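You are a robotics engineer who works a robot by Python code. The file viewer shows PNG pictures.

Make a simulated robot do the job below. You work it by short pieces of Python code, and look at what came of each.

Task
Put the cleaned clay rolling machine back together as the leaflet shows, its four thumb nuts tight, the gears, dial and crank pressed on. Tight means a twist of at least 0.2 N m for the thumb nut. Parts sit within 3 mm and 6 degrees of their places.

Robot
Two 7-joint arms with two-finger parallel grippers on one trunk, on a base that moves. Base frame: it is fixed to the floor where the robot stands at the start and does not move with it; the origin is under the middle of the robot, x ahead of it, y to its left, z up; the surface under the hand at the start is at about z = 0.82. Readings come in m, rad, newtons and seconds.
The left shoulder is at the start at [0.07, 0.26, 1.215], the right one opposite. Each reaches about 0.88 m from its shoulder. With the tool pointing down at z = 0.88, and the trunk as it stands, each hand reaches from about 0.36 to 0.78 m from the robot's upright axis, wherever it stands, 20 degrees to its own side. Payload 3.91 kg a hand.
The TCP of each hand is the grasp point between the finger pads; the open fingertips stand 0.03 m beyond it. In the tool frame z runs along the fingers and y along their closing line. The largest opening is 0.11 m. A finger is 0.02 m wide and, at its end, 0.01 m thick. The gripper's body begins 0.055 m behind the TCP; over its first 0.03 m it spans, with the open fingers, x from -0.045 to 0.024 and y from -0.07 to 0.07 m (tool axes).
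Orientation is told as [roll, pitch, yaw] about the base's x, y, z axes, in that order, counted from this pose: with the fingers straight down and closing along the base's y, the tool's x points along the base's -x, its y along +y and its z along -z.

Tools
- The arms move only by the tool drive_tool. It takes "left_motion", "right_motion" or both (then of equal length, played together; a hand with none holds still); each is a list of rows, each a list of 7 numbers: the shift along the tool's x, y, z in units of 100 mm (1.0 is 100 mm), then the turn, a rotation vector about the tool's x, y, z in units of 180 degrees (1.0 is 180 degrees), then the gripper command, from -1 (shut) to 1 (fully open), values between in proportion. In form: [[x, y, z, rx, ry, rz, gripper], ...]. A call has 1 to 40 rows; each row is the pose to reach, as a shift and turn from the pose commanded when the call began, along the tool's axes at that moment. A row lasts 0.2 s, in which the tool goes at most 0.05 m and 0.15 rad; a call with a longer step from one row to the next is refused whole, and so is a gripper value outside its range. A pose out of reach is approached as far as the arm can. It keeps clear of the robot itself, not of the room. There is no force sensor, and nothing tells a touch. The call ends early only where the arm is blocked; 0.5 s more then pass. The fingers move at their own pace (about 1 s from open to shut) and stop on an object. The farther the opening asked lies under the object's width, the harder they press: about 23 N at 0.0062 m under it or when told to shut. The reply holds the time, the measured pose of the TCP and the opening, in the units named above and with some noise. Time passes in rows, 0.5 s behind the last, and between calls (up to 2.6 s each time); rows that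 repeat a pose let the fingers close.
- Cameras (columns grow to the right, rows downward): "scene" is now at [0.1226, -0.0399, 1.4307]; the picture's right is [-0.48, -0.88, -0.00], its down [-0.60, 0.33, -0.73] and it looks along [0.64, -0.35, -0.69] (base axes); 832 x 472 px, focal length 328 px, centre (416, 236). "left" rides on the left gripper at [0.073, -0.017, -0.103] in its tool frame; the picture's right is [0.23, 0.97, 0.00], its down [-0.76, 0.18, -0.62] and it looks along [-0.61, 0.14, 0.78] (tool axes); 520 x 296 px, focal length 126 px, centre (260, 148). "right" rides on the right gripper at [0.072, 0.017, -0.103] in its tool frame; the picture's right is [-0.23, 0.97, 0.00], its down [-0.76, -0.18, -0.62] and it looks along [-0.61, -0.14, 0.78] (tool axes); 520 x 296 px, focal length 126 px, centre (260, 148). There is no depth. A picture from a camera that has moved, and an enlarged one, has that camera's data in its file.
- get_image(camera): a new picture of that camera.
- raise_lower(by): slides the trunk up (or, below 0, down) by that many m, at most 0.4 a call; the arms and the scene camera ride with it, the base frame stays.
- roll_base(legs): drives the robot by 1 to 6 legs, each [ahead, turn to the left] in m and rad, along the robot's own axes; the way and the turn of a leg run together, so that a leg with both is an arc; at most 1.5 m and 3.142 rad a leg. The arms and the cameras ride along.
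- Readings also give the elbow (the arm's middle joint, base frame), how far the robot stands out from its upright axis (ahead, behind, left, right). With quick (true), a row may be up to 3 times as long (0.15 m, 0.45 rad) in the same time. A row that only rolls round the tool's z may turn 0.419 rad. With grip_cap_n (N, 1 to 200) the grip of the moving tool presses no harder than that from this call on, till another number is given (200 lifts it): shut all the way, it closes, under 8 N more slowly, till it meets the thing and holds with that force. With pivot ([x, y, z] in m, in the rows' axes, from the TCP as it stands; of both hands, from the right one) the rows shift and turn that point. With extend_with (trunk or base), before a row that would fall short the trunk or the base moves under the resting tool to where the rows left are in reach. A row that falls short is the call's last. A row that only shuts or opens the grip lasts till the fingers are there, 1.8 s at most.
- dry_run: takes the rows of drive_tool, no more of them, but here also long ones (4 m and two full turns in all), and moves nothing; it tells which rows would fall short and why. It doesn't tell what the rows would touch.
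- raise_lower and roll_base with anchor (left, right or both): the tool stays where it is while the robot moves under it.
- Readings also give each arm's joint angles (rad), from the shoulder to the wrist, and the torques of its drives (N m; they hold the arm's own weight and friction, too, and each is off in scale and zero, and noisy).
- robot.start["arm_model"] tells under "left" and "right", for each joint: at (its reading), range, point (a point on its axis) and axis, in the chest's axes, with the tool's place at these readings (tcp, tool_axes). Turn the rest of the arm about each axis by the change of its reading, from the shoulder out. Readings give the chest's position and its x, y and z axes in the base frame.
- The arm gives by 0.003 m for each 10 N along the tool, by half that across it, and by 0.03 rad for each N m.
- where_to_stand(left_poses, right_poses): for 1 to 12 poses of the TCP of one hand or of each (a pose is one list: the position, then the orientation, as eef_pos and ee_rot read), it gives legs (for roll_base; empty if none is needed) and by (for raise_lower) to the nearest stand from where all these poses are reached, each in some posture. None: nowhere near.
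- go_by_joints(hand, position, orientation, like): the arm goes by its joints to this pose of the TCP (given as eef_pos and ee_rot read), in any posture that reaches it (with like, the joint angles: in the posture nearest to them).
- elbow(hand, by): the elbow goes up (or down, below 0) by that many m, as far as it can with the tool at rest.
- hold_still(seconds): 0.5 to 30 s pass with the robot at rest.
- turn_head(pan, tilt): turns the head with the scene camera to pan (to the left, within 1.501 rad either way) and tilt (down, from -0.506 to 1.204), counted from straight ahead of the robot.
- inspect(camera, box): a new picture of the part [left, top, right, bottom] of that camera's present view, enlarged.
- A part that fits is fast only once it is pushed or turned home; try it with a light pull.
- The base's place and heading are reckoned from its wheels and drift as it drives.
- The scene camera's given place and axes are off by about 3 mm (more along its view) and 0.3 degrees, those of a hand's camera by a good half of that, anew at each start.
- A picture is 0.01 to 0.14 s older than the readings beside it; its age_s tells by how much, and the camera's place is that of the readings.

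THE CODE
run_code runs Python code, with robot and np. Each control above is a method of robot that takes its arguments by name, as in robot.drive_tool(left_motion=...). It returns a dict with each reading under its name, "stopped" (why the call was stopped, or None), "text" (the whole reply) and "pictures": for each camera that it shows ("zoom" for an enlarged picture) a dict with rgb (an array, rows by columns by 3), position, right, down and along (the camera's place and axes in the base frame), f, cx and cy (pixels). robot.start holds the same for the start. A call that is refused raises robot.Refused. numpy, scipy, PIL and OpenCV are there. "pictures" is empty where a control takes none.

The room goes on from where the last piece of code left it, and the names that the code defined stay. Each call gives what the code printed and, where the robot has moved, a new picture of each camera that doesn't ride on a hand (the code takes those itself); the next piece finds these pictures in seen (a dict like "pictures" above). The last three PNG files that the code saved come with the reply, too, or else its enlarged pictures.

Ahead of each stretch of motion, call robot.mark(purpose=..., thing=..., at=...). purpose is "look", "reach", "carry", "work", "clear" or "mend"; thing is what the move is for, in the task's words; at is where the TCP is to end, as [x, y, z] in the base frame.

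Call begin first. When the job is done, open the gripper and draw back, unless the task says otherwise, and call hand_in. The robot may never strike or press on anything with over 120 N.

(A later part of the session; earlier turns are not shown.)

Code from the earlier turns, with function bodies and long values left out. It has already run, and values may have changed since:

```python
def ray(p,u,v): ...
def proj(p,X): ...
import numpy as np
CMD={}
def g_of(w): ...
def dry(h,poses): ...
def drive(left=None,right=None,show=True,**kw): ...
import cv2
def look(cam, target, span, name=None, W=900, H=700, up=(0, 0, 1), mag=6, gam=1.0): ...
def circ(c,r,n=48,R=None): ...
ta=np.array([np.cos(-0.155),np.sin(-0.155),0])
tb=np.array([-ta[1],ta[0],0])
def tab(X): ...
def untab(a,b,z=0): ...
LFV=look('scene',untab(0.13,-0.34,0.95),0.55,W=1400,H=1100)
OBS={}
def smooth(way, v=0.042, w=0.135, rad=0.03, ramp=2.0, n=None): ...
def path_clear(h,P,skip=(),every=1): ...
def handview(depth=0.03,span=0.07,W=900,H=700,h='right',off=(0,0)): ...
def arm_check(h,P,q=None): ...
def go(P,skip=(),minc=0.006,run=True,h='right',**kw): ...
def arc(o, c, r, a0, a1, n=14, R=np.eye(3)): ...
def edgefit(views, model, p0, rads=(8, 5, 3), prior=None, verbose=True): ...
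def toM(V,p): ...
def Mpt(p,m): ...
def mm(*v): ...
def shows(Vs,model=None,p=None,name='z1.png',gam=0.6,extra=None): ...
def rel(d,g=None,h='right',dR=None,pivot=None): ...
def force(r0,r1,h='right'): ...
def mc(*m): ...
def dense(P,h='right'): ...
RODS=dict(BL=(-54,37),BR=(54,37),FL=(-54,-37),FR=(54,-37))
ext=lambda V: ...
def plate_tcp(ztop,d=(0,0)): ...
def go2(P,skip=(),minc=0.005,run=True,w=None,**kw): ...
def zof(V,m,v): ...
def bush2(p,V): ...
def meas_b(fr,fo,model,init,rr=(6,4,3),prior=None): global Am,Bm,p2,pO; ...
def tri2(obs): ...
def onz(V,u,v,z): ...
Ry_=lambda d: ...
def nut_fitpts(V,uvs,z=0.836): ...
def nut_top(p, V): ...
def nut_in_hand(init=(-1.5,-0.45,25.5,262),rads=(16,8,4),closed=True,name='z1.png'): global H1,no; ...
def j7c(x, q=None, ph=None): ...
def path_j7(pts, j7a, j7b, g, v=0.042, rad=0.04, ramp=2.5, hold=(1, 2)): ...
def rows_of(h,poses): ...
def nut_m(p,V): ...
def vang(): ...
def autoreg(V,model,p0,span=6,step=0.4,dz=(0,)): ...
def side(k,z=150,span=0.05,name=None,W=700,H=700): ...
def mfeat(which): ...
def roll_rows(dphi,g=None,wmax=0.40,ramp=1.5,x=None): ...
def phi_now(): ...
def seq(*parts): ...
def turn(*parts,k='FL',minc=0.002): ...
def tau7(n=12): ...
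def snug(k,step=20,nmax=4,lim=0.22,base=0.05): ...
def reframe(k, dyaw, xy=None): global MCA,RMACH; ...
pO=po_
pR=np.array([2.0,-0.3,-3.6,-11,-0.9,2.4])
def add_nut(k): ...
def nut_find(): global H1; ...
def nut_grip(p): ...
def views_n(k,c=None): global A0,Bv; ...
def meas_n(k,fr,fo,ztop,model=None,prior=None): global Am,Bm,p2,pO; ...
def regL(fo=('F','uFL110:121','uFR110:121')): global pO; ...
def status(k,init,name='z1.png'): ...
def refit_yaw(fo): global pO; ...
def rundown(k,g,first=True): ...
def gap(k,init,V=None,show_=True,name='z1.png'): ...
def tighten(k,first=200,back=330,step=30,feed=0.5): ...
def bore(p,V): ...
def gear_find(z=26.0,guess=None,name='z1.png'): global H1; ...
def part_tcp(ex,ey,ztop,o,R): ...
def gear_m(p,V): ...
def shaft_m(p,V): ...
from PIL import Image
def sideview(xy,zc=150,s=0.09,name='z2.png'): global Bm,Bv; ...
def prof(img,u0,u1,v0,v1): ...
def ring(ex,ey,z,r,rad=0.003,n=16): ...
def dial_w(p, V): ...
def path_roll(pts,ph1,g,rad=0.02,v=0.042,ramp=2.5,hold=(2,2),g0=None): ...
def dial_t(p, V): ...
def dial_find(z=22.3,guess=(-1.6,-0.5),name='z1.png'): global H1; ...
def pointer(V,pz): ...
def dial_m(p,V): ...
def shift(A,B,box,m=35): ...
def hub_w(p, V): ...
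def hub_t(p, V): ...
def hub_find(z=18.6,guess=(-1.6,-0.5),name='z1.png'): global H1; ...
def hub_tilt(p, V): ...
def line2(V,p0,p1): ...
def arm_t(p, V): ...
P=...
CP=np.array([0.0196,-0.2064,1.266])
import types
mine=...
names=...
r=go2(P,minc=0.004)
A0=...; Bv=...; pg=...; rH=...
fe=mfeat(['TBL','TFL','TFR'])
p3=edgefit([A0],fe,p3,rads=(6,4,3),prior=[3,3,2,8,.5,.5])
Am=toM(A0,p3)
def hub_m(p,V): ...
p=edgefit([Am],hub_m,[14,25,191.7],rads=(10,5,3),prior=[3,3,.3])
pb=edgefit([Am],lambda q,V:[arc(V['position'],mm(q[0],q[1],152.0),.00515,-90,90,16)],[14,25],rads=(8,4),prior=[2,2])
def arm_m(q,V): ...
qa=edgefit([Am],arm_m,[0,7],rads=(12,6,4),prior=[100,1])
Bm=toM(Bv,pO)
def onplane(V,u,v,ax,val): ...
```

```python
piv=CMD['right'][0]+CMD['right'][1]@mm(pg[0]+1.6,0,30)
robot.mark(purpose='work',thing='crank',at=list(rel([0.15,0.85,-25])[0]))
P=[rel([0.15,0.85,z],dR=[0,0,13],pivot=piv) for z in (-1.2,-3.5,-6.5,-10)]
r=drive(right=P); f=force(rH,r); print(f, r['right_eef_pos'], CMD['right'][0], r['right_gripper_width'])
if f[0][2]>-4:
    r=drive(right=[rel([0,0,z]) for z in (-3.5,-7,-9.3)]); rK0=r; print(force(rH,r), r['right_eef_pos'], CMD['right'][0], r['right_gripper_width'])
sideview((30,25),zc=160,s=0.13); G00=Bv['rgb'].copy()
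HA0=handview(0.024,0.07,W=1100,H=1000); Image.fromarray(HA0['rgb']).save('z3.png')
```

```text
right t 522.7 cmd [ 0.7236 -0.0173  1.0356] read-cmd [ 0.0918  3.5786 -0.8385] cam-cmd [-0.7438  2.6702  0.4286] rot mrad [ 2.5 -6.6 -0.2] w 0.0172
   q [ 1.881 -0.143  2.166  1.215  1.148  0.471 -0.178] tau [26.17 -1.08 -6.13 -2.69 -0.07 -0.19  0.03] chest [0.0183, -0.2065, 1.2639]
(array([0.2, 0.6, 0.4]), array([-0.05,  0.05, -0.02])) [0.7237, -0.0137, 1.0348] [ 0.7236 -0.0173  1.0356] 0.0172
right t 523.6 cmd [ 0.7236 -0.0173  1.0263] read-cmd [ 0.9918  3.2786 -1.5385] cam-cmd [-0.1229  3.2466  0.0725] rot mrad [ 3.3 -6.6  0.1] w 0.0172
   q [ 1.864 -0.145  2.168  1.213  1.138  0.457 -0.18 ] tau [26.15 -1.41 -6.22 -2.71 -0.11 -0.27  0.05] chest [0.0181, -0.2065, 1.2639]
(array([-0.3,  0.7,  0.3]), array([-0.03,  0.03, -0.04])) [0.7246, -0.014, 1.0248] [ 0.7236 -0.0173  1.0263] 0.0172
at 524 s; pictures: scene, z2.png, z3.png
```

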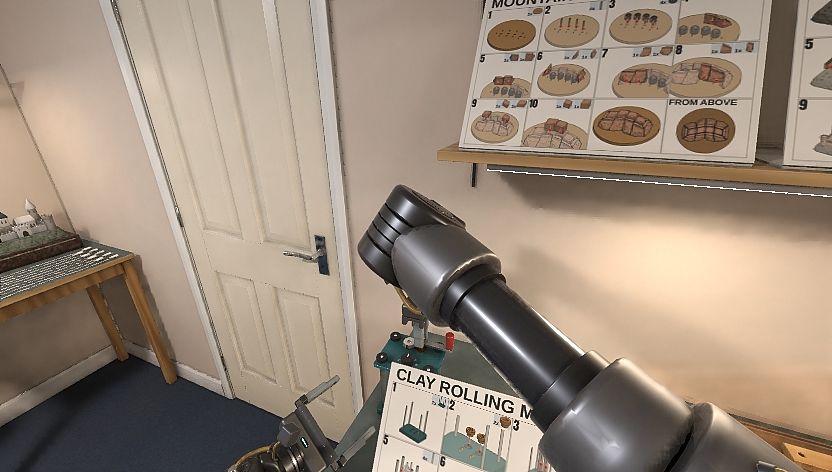

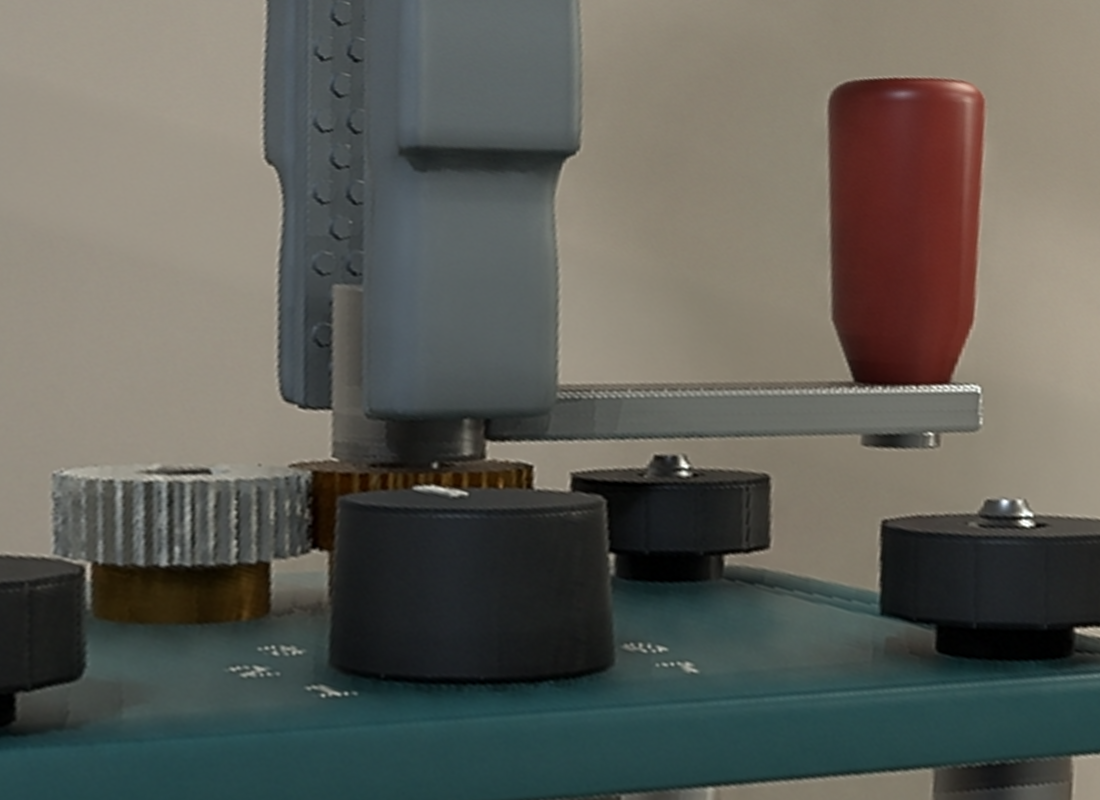

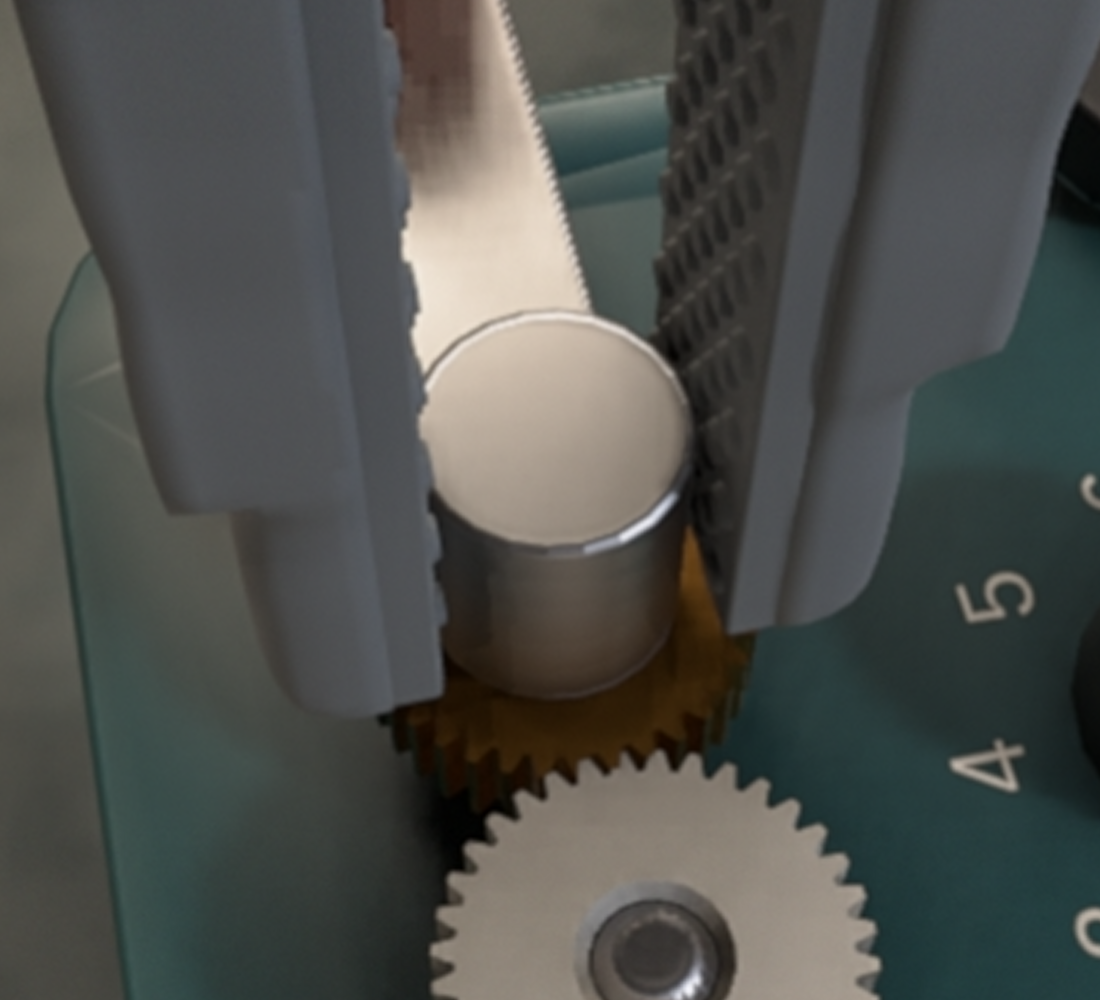

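```python
r=drive(right=[rel([0,0,z]) for z in (-2.3,-4.6,-6.8)]); print(force(rK0,r), r['right_eef_pos'], CMD['right'][0], r['right_gripper_width'])
sideview((30,25),zc=160,s=0.13); G0=Bv['rgb'].copy()
print('knob',shift(G00,G0,(810,60,1000,470)),'finger',shift(G00,G0,(390,100,600,200)),'dial',shift(G00,G0,(320,500,630,700)))
V1=look('left',Mpt(pO,(0,25,20)),0.09,W=1100,H=800); HA=handview(0.024,0.07,W=1100,H=1000); Image.fromarray(HA['rgb']).save('z3.png')
```

```text
right t 524.5 cmd [ 0.7236 -0.0173  1.0195] read-cmd [0.6918 2.9786 5.5615] cam-cmd [-0.4196  2.9402  7.196 ] rot mrad [ 5.5 -7.6  1.5] w 0.0173
   q [ 1.862 -0.14   2.168  1.206  1.14   0.456 -0.18 ] tau [19.9  -0.61 -4.37 -1.11 -0.27 -0.26  0.03] chest [0.0179, -0.2065, 1.2641]
(array([  0.3,   0.7, -11.3]), array([-0.01,  0.03,  0.02])) [0.7243, -0.0143, 1.0251] [ 0.7236 -0.0173  1.0195] 0.0173
knob (5.3, -6.0, 0.994) finger (4.1, -3.8, 0.998) dial (0.4, 1.4, 0.976)
at 525 s; pictures: scene, z2.png, z3.png
```

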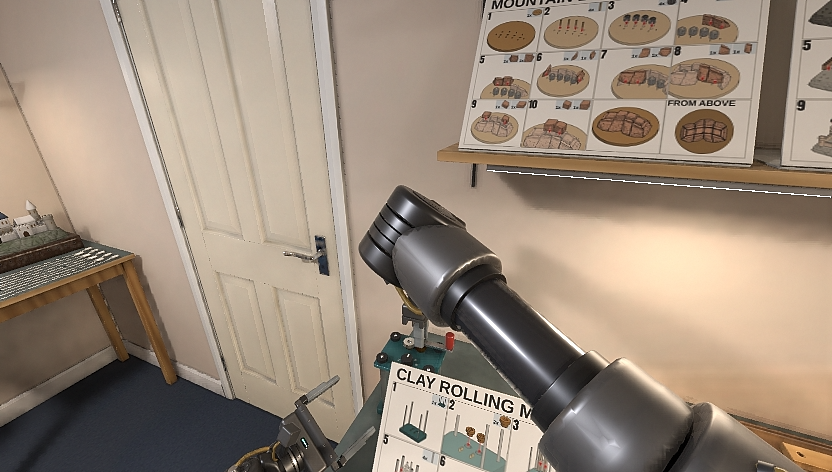

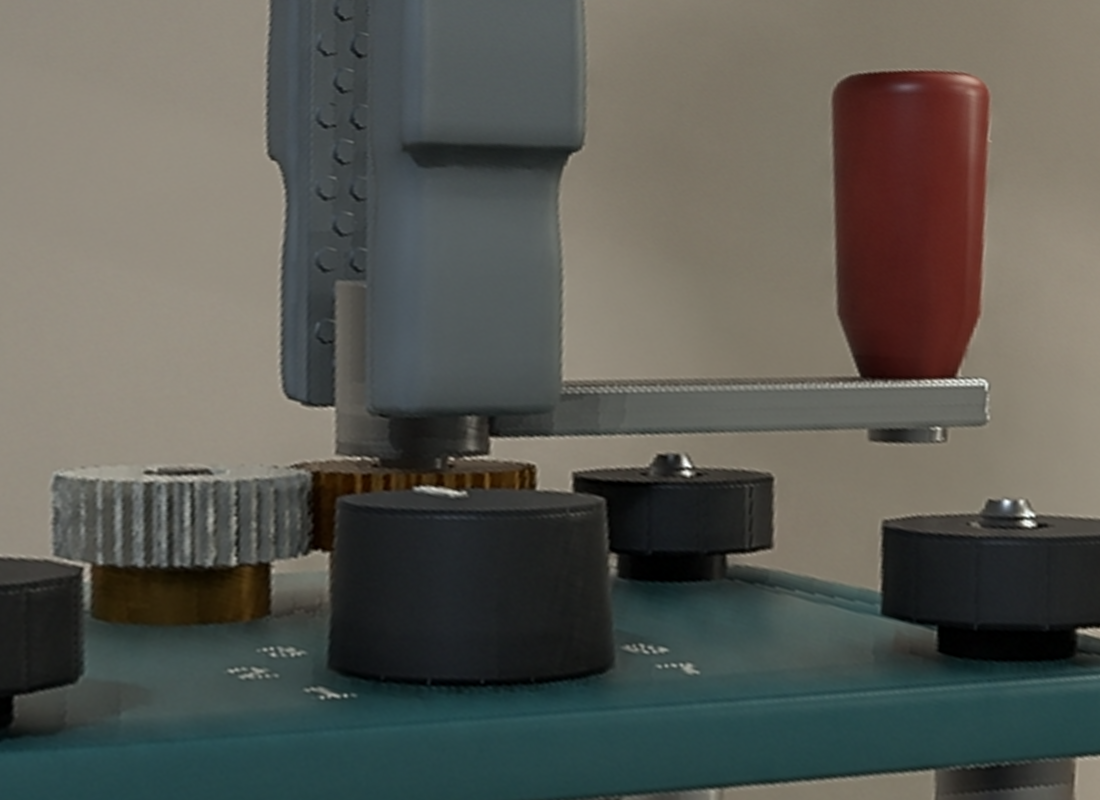

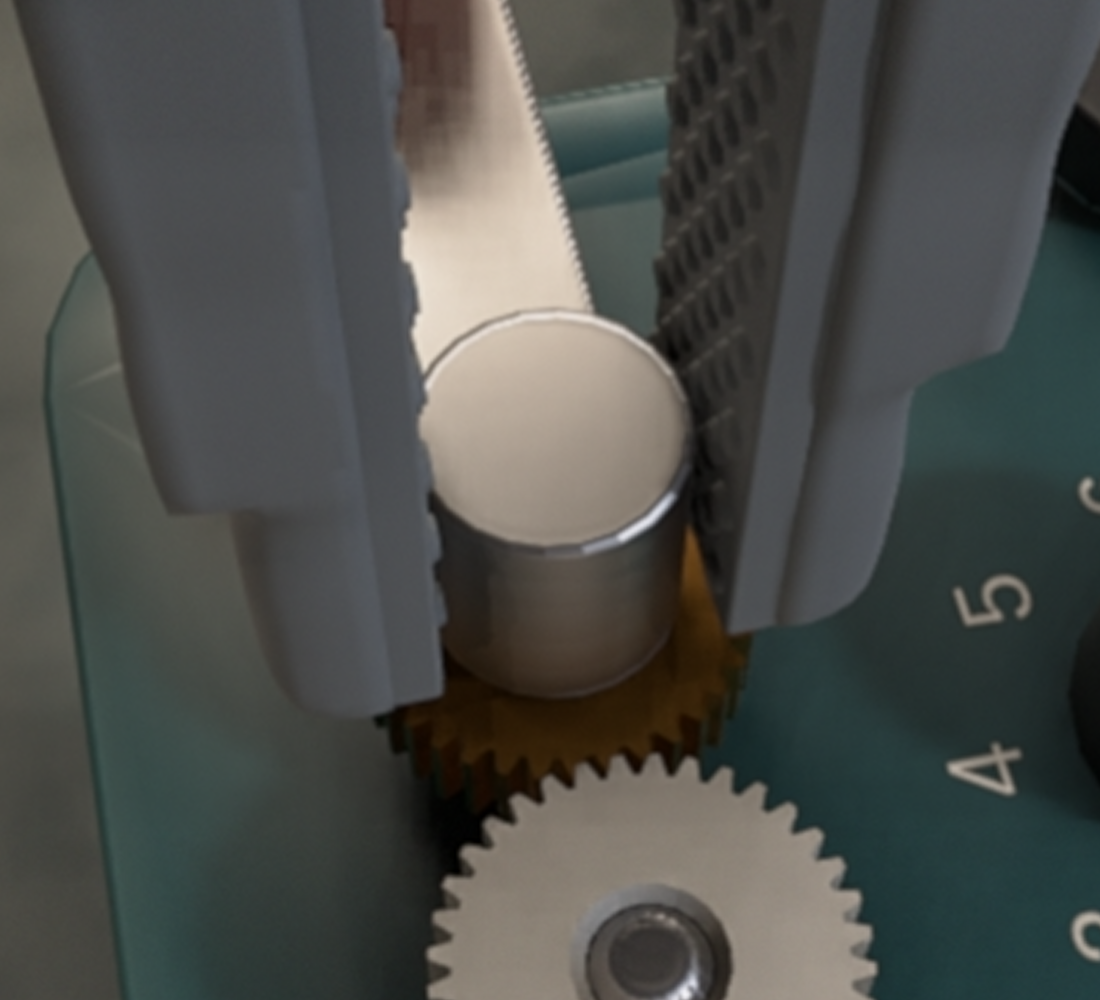

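```python
r=drive(right=[rel([0,0,z]) for z in (-1.0,5,9.8)]); print(force(rK0,r), r['right_eef_pos'], CMD['right'][0], r['right_gripper_width'])
sideview((30,25),zc=160,s=0.13)
V1b=look('left',Mpt(pO,(0,25,20)),0.09,W=1100,H=800); HB=handview(0.024,0.07,W=1100,H=1000)
print('knob',shift(G0,Bv['rgb'],(810,60,1000,470)),'finger',shift(G0,Bv['rgb'],(390,100,600,200)),'dial',shift(G0,Bv['rgb'],(320,500,630,700)))
print('roller R',shift(V1['rgb'],V1b['rgb'],(645,550,715,620)),'roller L',shift(V1['rgb'],V1b['rgb'],(240,600,375,700)))
Image.fromarray(np.hstack([V1['rgb'][450:750,200:800],V1b['rgb'][450:750,200:800]])).point(lambda x:min(255,int(255*(x/255)**0.5))).save('z1.png')
Image.fromarray(np.hstack([HA['rgb'][300:,250:850],HB['rgb'][300:,250:850]])).save('z3.png')
```

```text
right t 525.4 cmd [ 0.7236 -0.0173  1.0293] read-cmd [-0.4082  2.4786 -1.4385] cam-cmd [-0.4536  2.4373 -0.5971] rot mrad [ 3.1 -1.7 -0.4] w 0.0173
   q [ 1.868 -0.145  2.164  1.213  1.145  0.459 -0.178] tau [27.96 -1.32 -6.8  -3.43 -0.08 -0.29  0.05] chest [0.0197, -0.2065, 1.2642]
(array([-0.1,  0.1,  3.3]), array([-0.03,  0.01,  0.  ])) [0.7232, -0.0148, 1.0279] [ 0.7236 -0.0173  1.0293] 0.0173
knob (-5.7, -18.6, 0.994) finger (-3.6, -19.5, 0.997) dial (0.6, -13.6, 0.942)
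roller R (-0.4, -28.6, 0.979) roller L (0.8, -20.9, 0.988)
at 525 s; pictures: scene, z2.png, z1.png, z3.png
```

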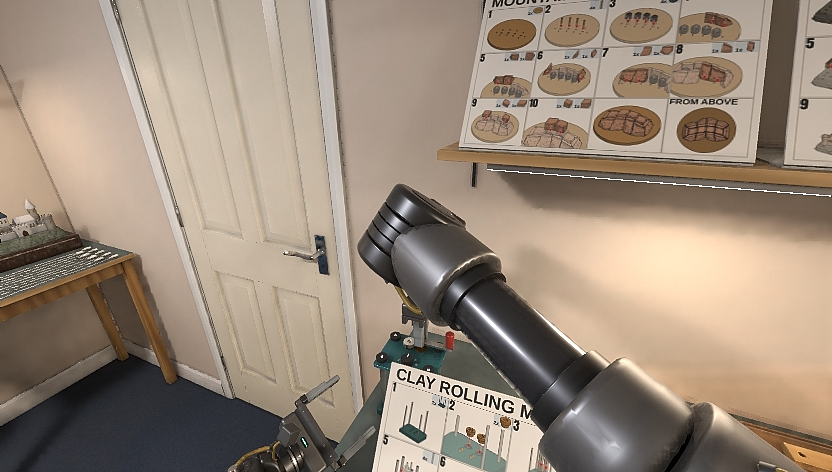

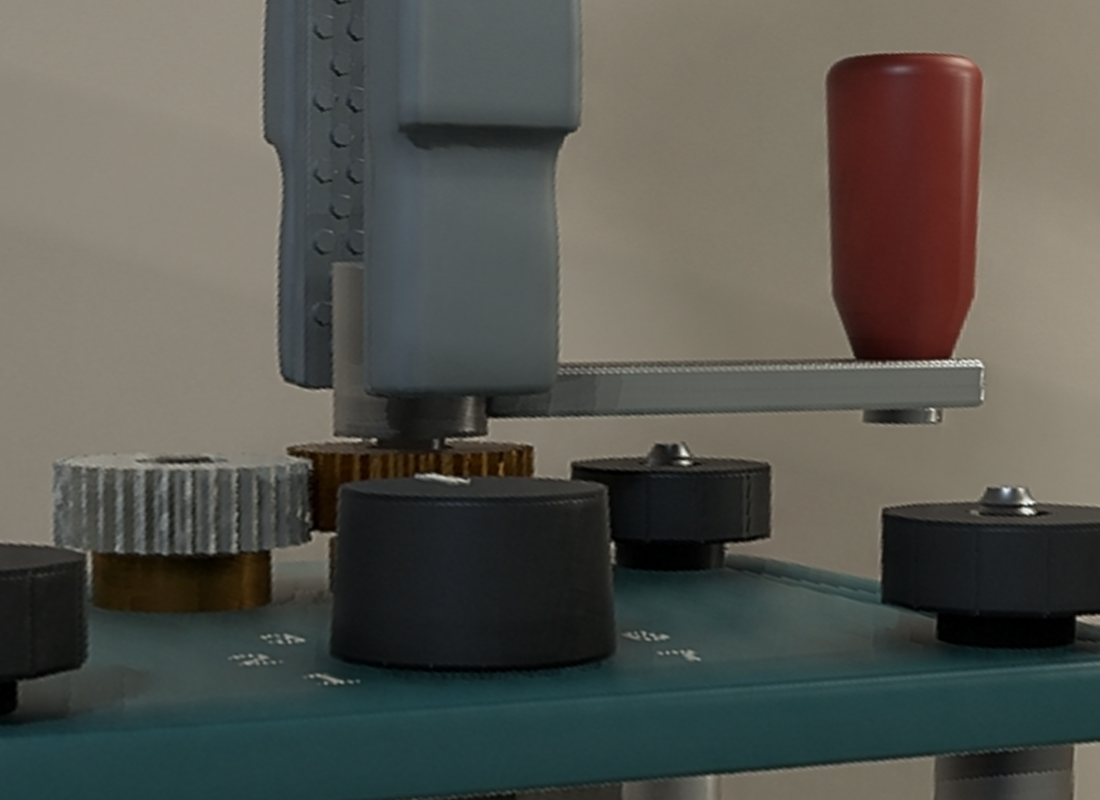

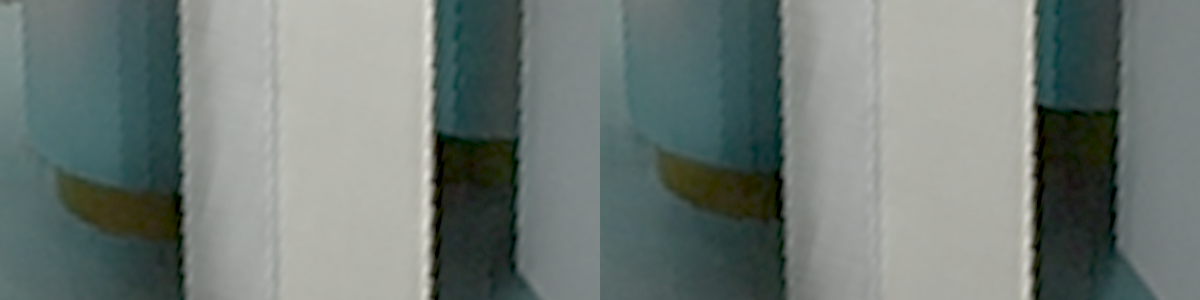

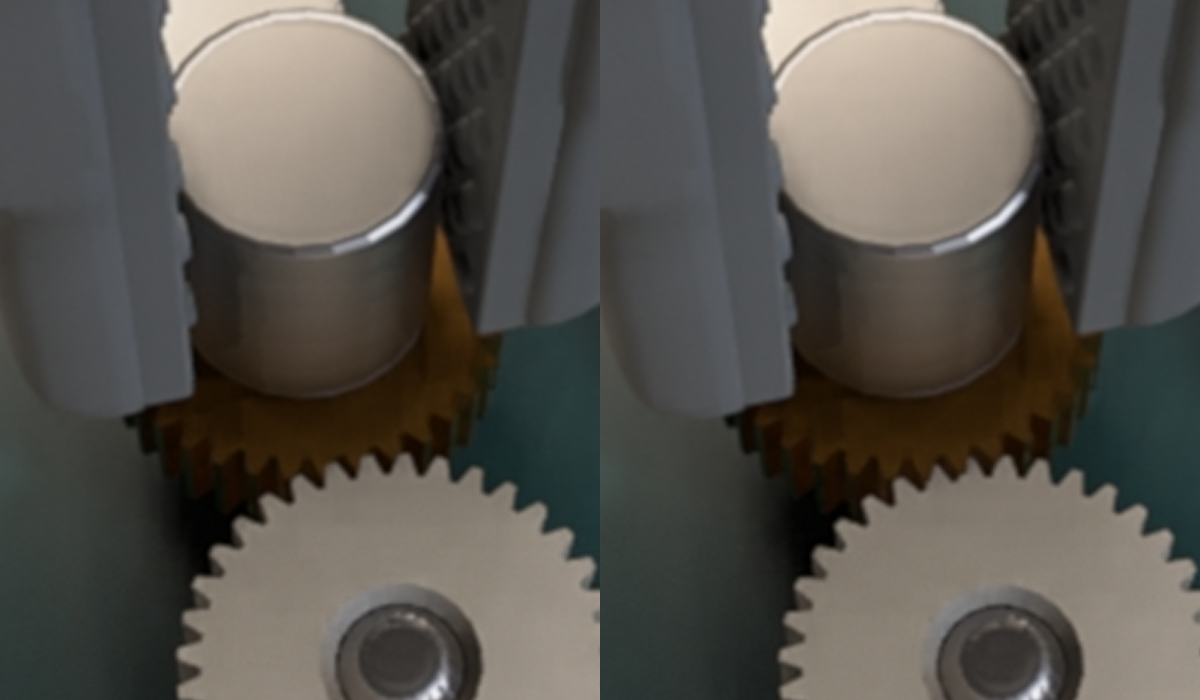

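```python
robot.mark(purpose='clear',thing='crank',at=list(untab(0.30,-0.08,1.09)))
xg=rel([0,0,-3.2]); gF=g_of(0.04)
r=drive(right=[xg,(xg[0],xg[1],gF)])
OBS['hub']=np.vstack([ring(14,25,z,9) for z in (157,164,171)])
OBS['arm']=np.array([[*mc(s,25+k,158),0.004] for s in range(24,90,6) for k in (-3,3)])
OBS['knob']=np.array([[*mc(81,25,z),0.010] for z in range(165,194,4)])
x0,R0,_=CMD['right']; xl,Rl,gl=CMD['left']
print(tab(x0),tab(xl), Rl[:,2]@ta,Rl[:,2]@tb)
for e in [(0.31,-0.03,1.10),(0.30,-0.05,1.11),(0.29,-0.02,1.12),(0.31,-0.32,1.09)]:
    P=smooth([CMD['right'],(x0+[0,0,0.032],R0,gF),(untab(*e),R0,1.0)],rad=0.012)
    print(e,end=' '); go(P,skip=('hub','arm','gR','roR','ubR','gL'),run=False)
PL=smooth([CMD['left'],(xl-Rl[:,2]*0.10+[0,0,0.03],Rl,gl)])
go(PL,h='left',run=False)
```

```text
right t 526.3 cmd [ 0.7236 -0.0173  1.0261] read-cmd [ 0.1918  2.9786 -0.5385] cam-cmd [ 0.3168  2.2108 -0.8195] rot mrad [ 2.5 -4.4 -1.8] w 0.0406
   q [ 1.864 -0.143  2.166  1.21   1.143  0.457 -0.176] tau [25.09 -1.58 -6.03 -2.29  0.16 -0.21  0.07] chest [0.0192, -0.2066, 1.2645]
[ 0.3661 -0.1172  1.0261] [ 0.1784 -0.0249  0.9403] 0.9455185755993166 -0.3255681544571568
(0.31, -0.03, 1.1) 6 rows (0.0198, 'dial', 'tip', 0) {'q': array([ 1.98, -0.19,  2.33,  1.  ,  1.21,  0.69,  0.12]), 'err': np.float64(0.0), 'leaf': np.float64(0.159), 'shelf': np.float64(0.03), 'marg': np.float64(0.21)} every row is in reach
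NOT RUN
(0.3, -0.05, 1.11) 6 rows (0.0196, 'dial', 'tip', 0) {'q': array([ 2.02, -0.25,  2.26,  1.16,  1.23,  0.62,  0.04]), 'err': np.float64(0.0), 'leaf': np.float64(0.159), 'shelf': np.float64(0.03), 'marg': np.float64(0.15)} every row is in reach
NOT RUN
(0.29, -0.02, 1.12) 6 rows (0.0212, 'dial', 'tip', 0) {'q': array([ 2.02, -0.22,  2.35,  1.01,  1.23,  0.72,  0.16]), 'err': np.float64(0.0), 'leaf': np.float64(0.161), 'shelf': np.float64(0.029), 'marg': np.float64(0.18)} every row is in reach
NOT RUN
(0.31, -0.32, 1.09) 8 rows (0.0077, 'knob', 'tip', 2) {'q': array([ 2.01, -0.21,  1.82,  2.05,  1.23,  0.31, -0.94]), 'err': np.float64(0.0), 'leaf': np.float64(0.16), 'shelf': np.float64(0.031), 'marg': np.float64(0.17)} every row is in reach
NOT RUN
5 rows (0.0478, 'leaf', 'finger', 1) {'q': array([ 1.05,  0.38, -1.76,  1.47,  0.34,  0.21, -2.54]), 'err': np.float64(0.0), 'leaf': np.float64(0.147), 'shelf': np.float64(0.576), 'marg': np.float64(0.46)} every row is in reach
NOT RUN
at 526 s; pictures: scene
```

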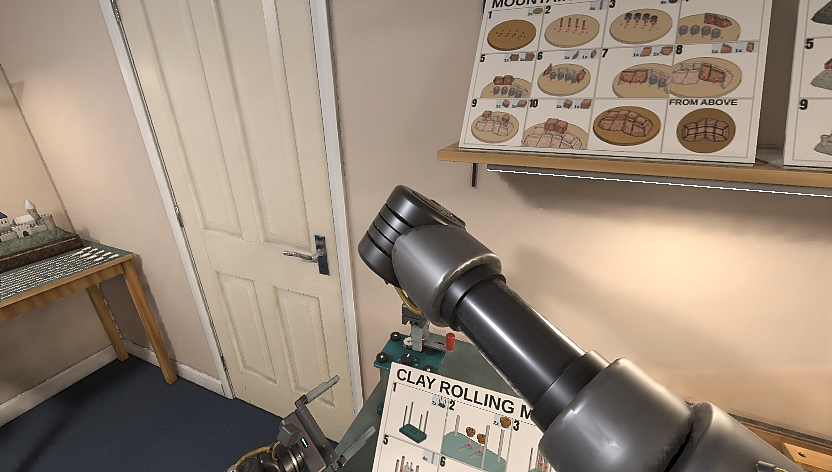

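```python
VF=look('left',Mpt(pO,(10,0,95)),0.24,W=1200,H=1200); Image.fromarray(VF['rgb']).save('z2.png')
eR=untab(0.27,-0.03,1.15)
P=smooth([CMD['right'],(x0+[0,0,0.032],R0,gF),(eR,R0,1.0)],rad=0.012)
PL=smooth([CMD['left'],(xl-Rl[:,2]*0.09+[0,0,0.03],Rl,gl)],n=len(P))
cR_=path_clear('right',dense(P),skip=('hub','arm','gR','roR','ubR','gL')); aR=arm_check('right',P); cL=path_clear('left',PL)
print(len(P),len(PL),cR_,aR,cL,dry('right',P)[:80],dry('left',PL)[:80], path_clear('right',dense(P)[5:]))
if len(P)==len(PL) and cR_[0]>0.01 and aR['shelf']>0.02 and 'every' in dry('right',P) and 'every' in dry('left',PL):
    robot.mark(purpose='clear',thing='clay rolling machine',at=list(eR))
    r=drive(left=PL,right=P)
    A0=look('right',Mpt(pR,(12,0,150)),0.2,W=1300,H=1300,up=-CMD['right'][1][:,0]); Image.fromarray(A0['rgb']).save('z1.png')
    VG=look('left',Mpt(pO,(10,0,95)),0.28,W=1100,H=1100); Image.fromarray(VG['rgb']).save('z3.png')
```

```text
7 7 (0.0164, 'dial', 'tip', 0) {'q': array([ 2.1 , -0.28,  2.31,  1.12,  1.27,  0.7 ,  0.15]), 'err': np.float64(0.0), 'leaf': np.float64(0.16), 'shelf': np.float64(0.027), 'marg': np.float64(0.12)} (0.048, 'leaf', 'finger', 1) every row is in reach every row is in reach (0.0246, 'hub', 'tip', 0)
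left t 528.2 cmd [0.4729 0.145  0.9703] read-cmd [ 0.8489 -0.0654  0.3199] cam-cmd [-0.9242 -1.0008  1.1105] rot mrad [-1.2 -2.7  3.7] w 0.1101
   q [ 1.049  0.349 -1.749  1.45   0.332  0.209 -2.545] tau [19.4  -0.58  8.4   4.17  1.78  0.67 -0.06] chest [0.0193, -0.2068, 1.2644]
right t 528.2 cmd [0.6421 0.0837 1.15  ] read-cmd [1.1683 3.123  0.    ] cam-cmd [0.7325 1.4554 1.1937] rot mrad [ 2.7 -9.  -0.9] w 0.11
   q [ 2.084 -0.284  2.297  1.1    1.29   0.688  0.173] tau [24.3   1.09 -4.77 -3.64  0.27 -0.21  0.  ] chest [0.0193, -0.2068, 1.2644]
at 528 s; pictures: scene, z2.png, z1.png, z3.png
```

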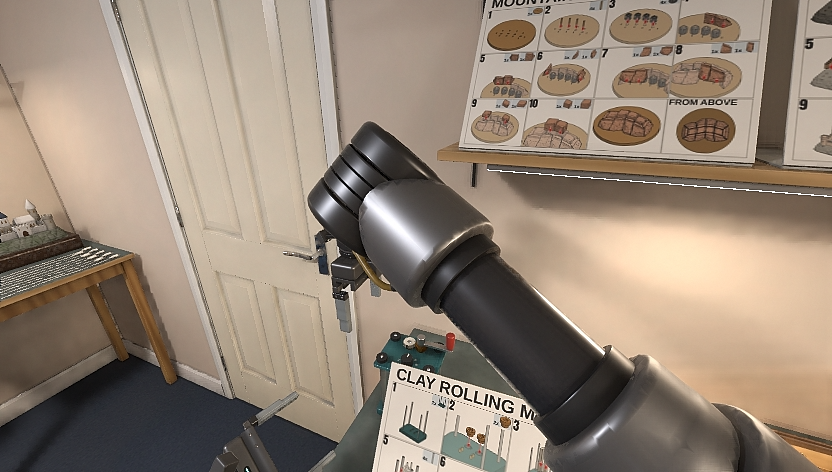

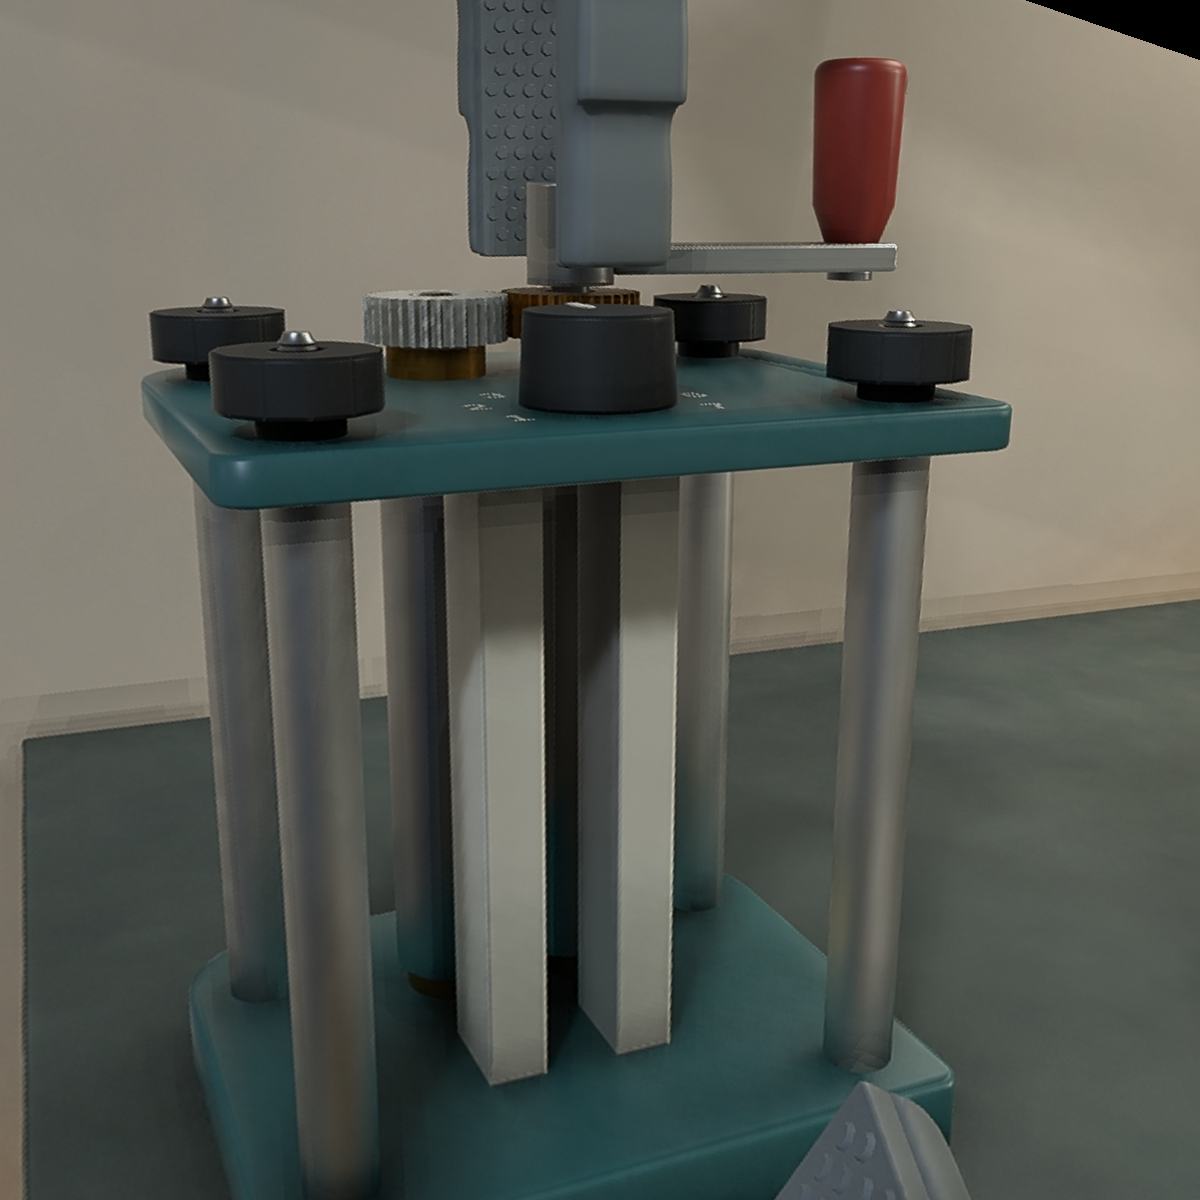

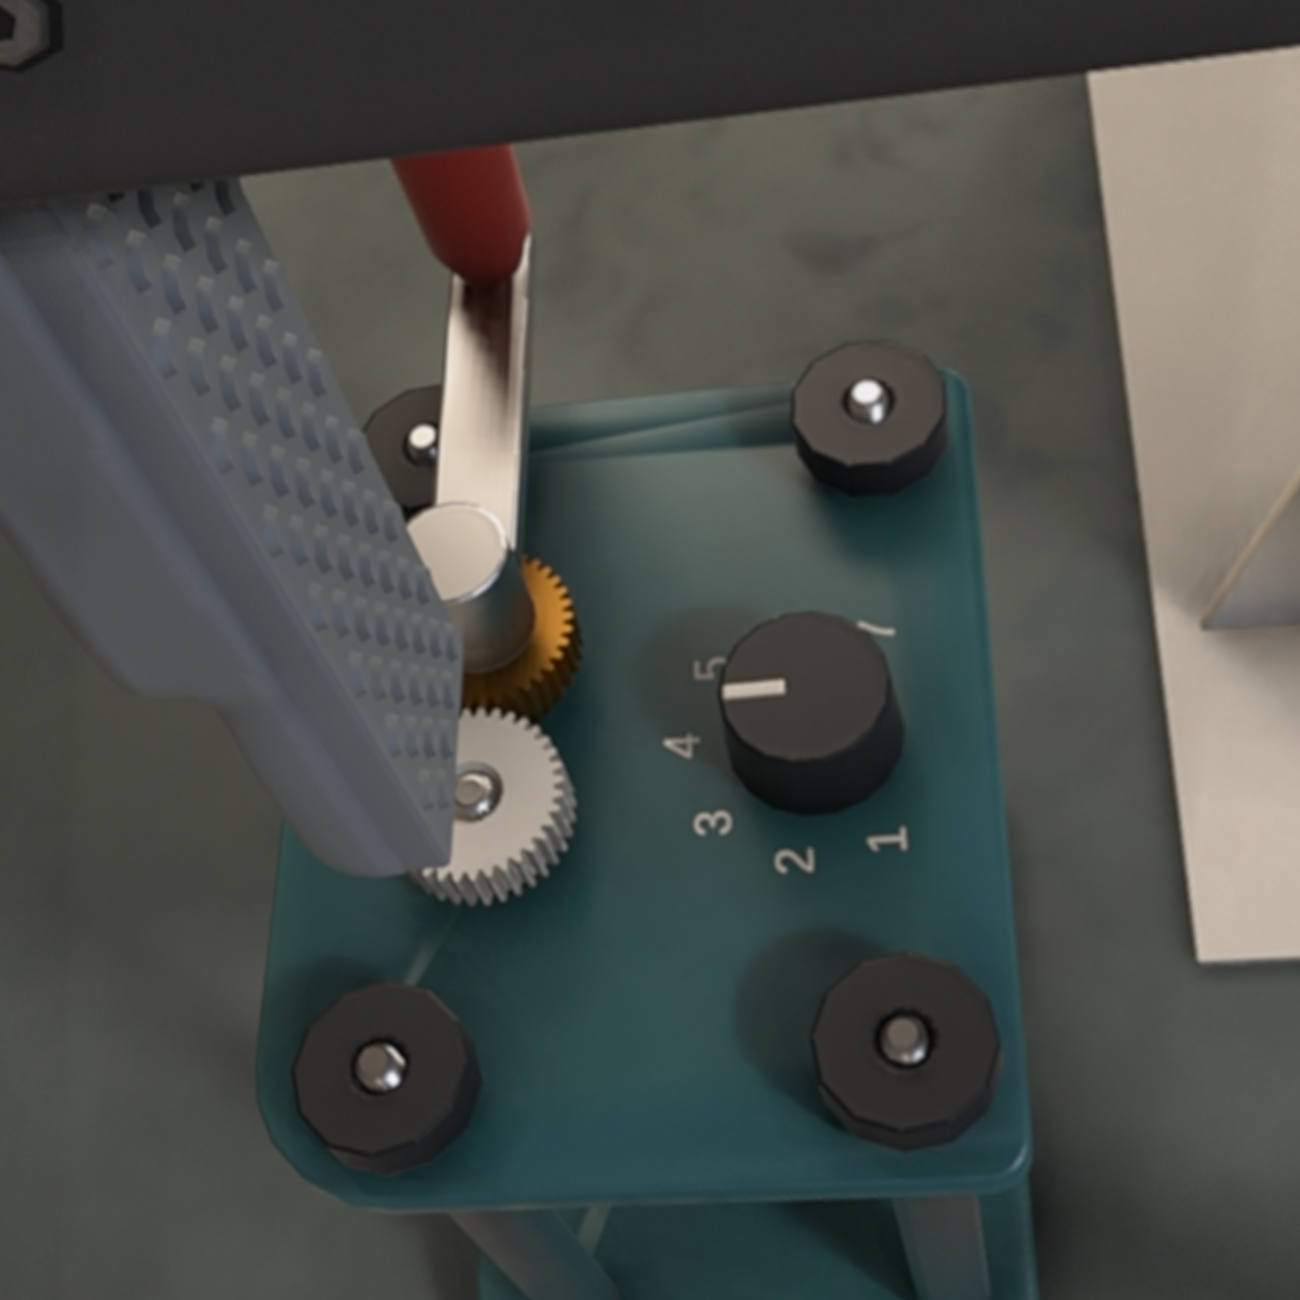

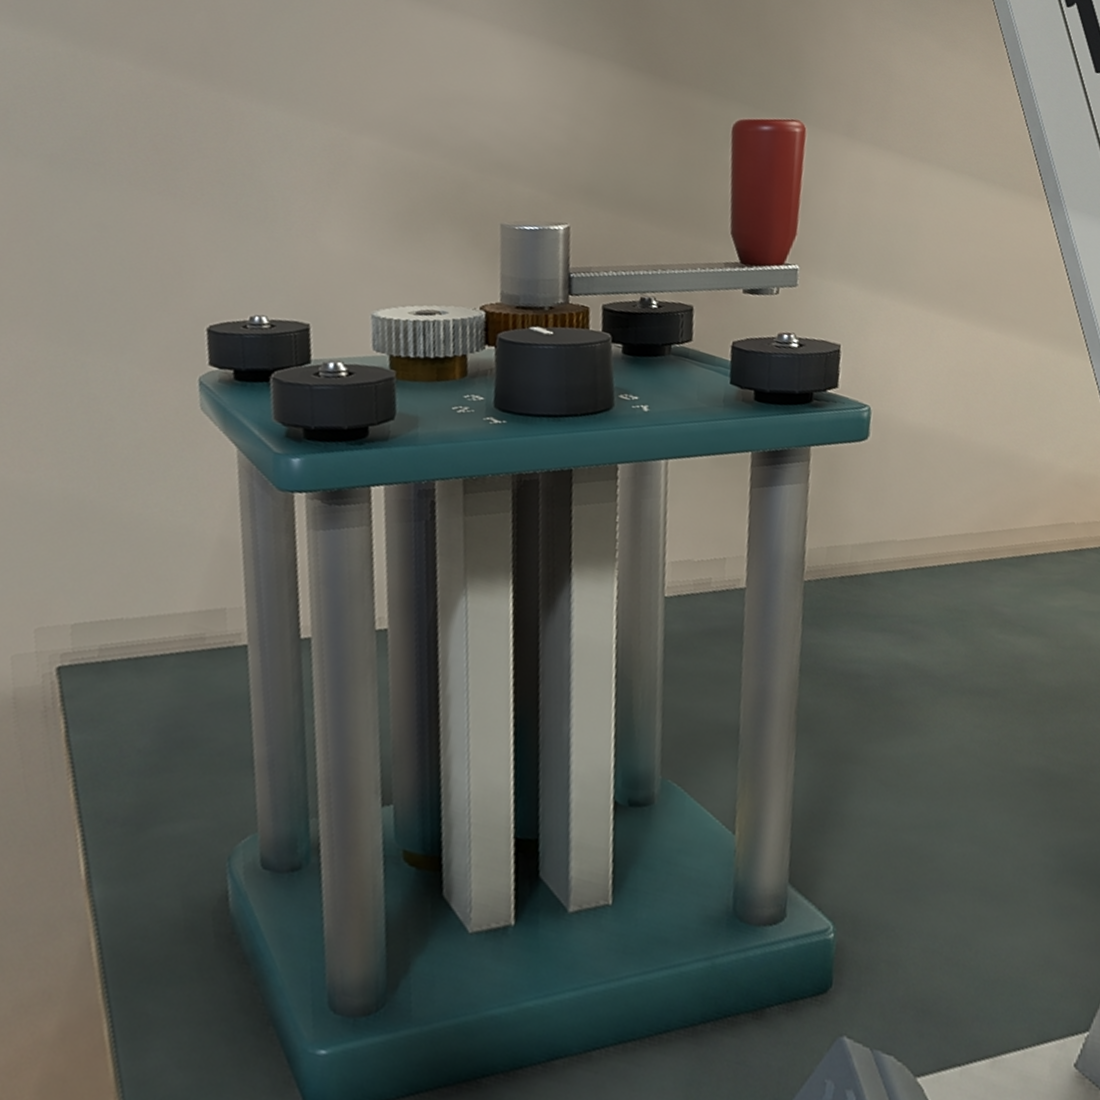

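```python
fe=mfeat(['TBL','TFL','TBR','TFR'])
p4=autoreg(A0,fe,p3); p4=edgefit([A0],fe,p4,rads=(6,4,3),prior=[3,3,3,8,3,3]); Am=toM(A0,p4)
pdl=edgefit([Am],dial_m,[0,-25,152],rads=(8,4),prior=[3,3,.01]); print('dial',pdl,pointer(Am,pdl)[:2])
for a_,b_ in (((453,280),(437,500)),((527,270),(513,520))):
    A_=onplane(Am,*a_,2,161); B_=onplane(Am,*b_,2,161); print('arm edge',np.round(A_,1),np.round(B_,1),np.degrees(np.arctan2(A_[1]-B_[1],A_[0]-B_[0])))
# leaflet, from above, rectified by the four nuts
src=np.float32([[981,643],[1110,604],[1116,687],[989,725]]); dst=np.float32([[-54,37],[54,37],[54,-37],[-54,-37]])
Hm=cv2.getPerspectiveTransform(src,np.float32(dst*[5,-5]+[450,330])); Lf=cv2.warpPerspective(LFV['rgb'],Hm,(1000,660),flags=cv2.INTER_CUBIC)
uu,vv=np.meshgrid(np.arange(1000),np.arange(660)); X=np.c_[(uu.ravel()-450)/5,(330-vv.ravel())/5,np.full(uu.size,153.)]*1e-3
m_=proj(Am,X).reshape(660,1000,2).astype(np.float32); Tp=cv2.remap(A0['rgb'],m_[...,0],m_[...,1],cv2.INTER_LINEAR)
Image.fromarray(np.vstack([Lf,Tp])).save('z1.png')
```

```text
fit [  3.41  -2.53  -3.2  -25.58  -1.11   1.54] n 46 med px 0.62 in 1.0
fit [  0.26 -25.21 152.  ] n 34 med px 0.73 in 1.0
dial [  0.2574 -25.2067 152.0001] (np.float64(90.9863181048935), np.float64(89.75551443971085))
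arm edge [ 78.7  30.8 161. ] [ 33.8  30.7 161. ] 0.14388457041427724
arm edge [ 79.   18.1 161. ] [ 28.6  18.2 161. ] -0.1595808816679938
at 528 s; pictures: z1.png
```

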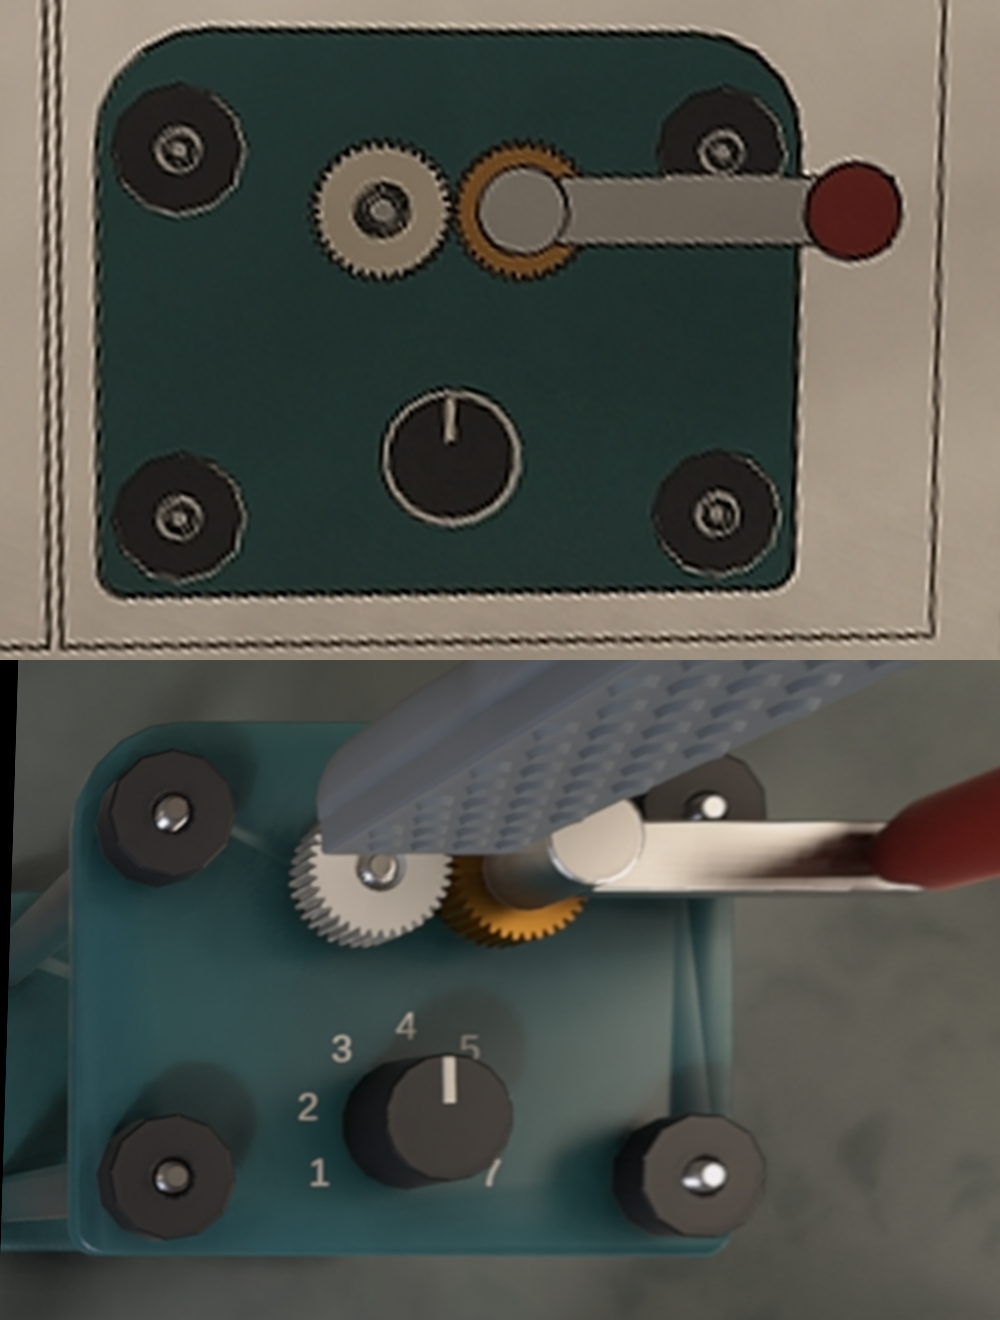

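Request:
hand_in()

```text
Handed in.
```

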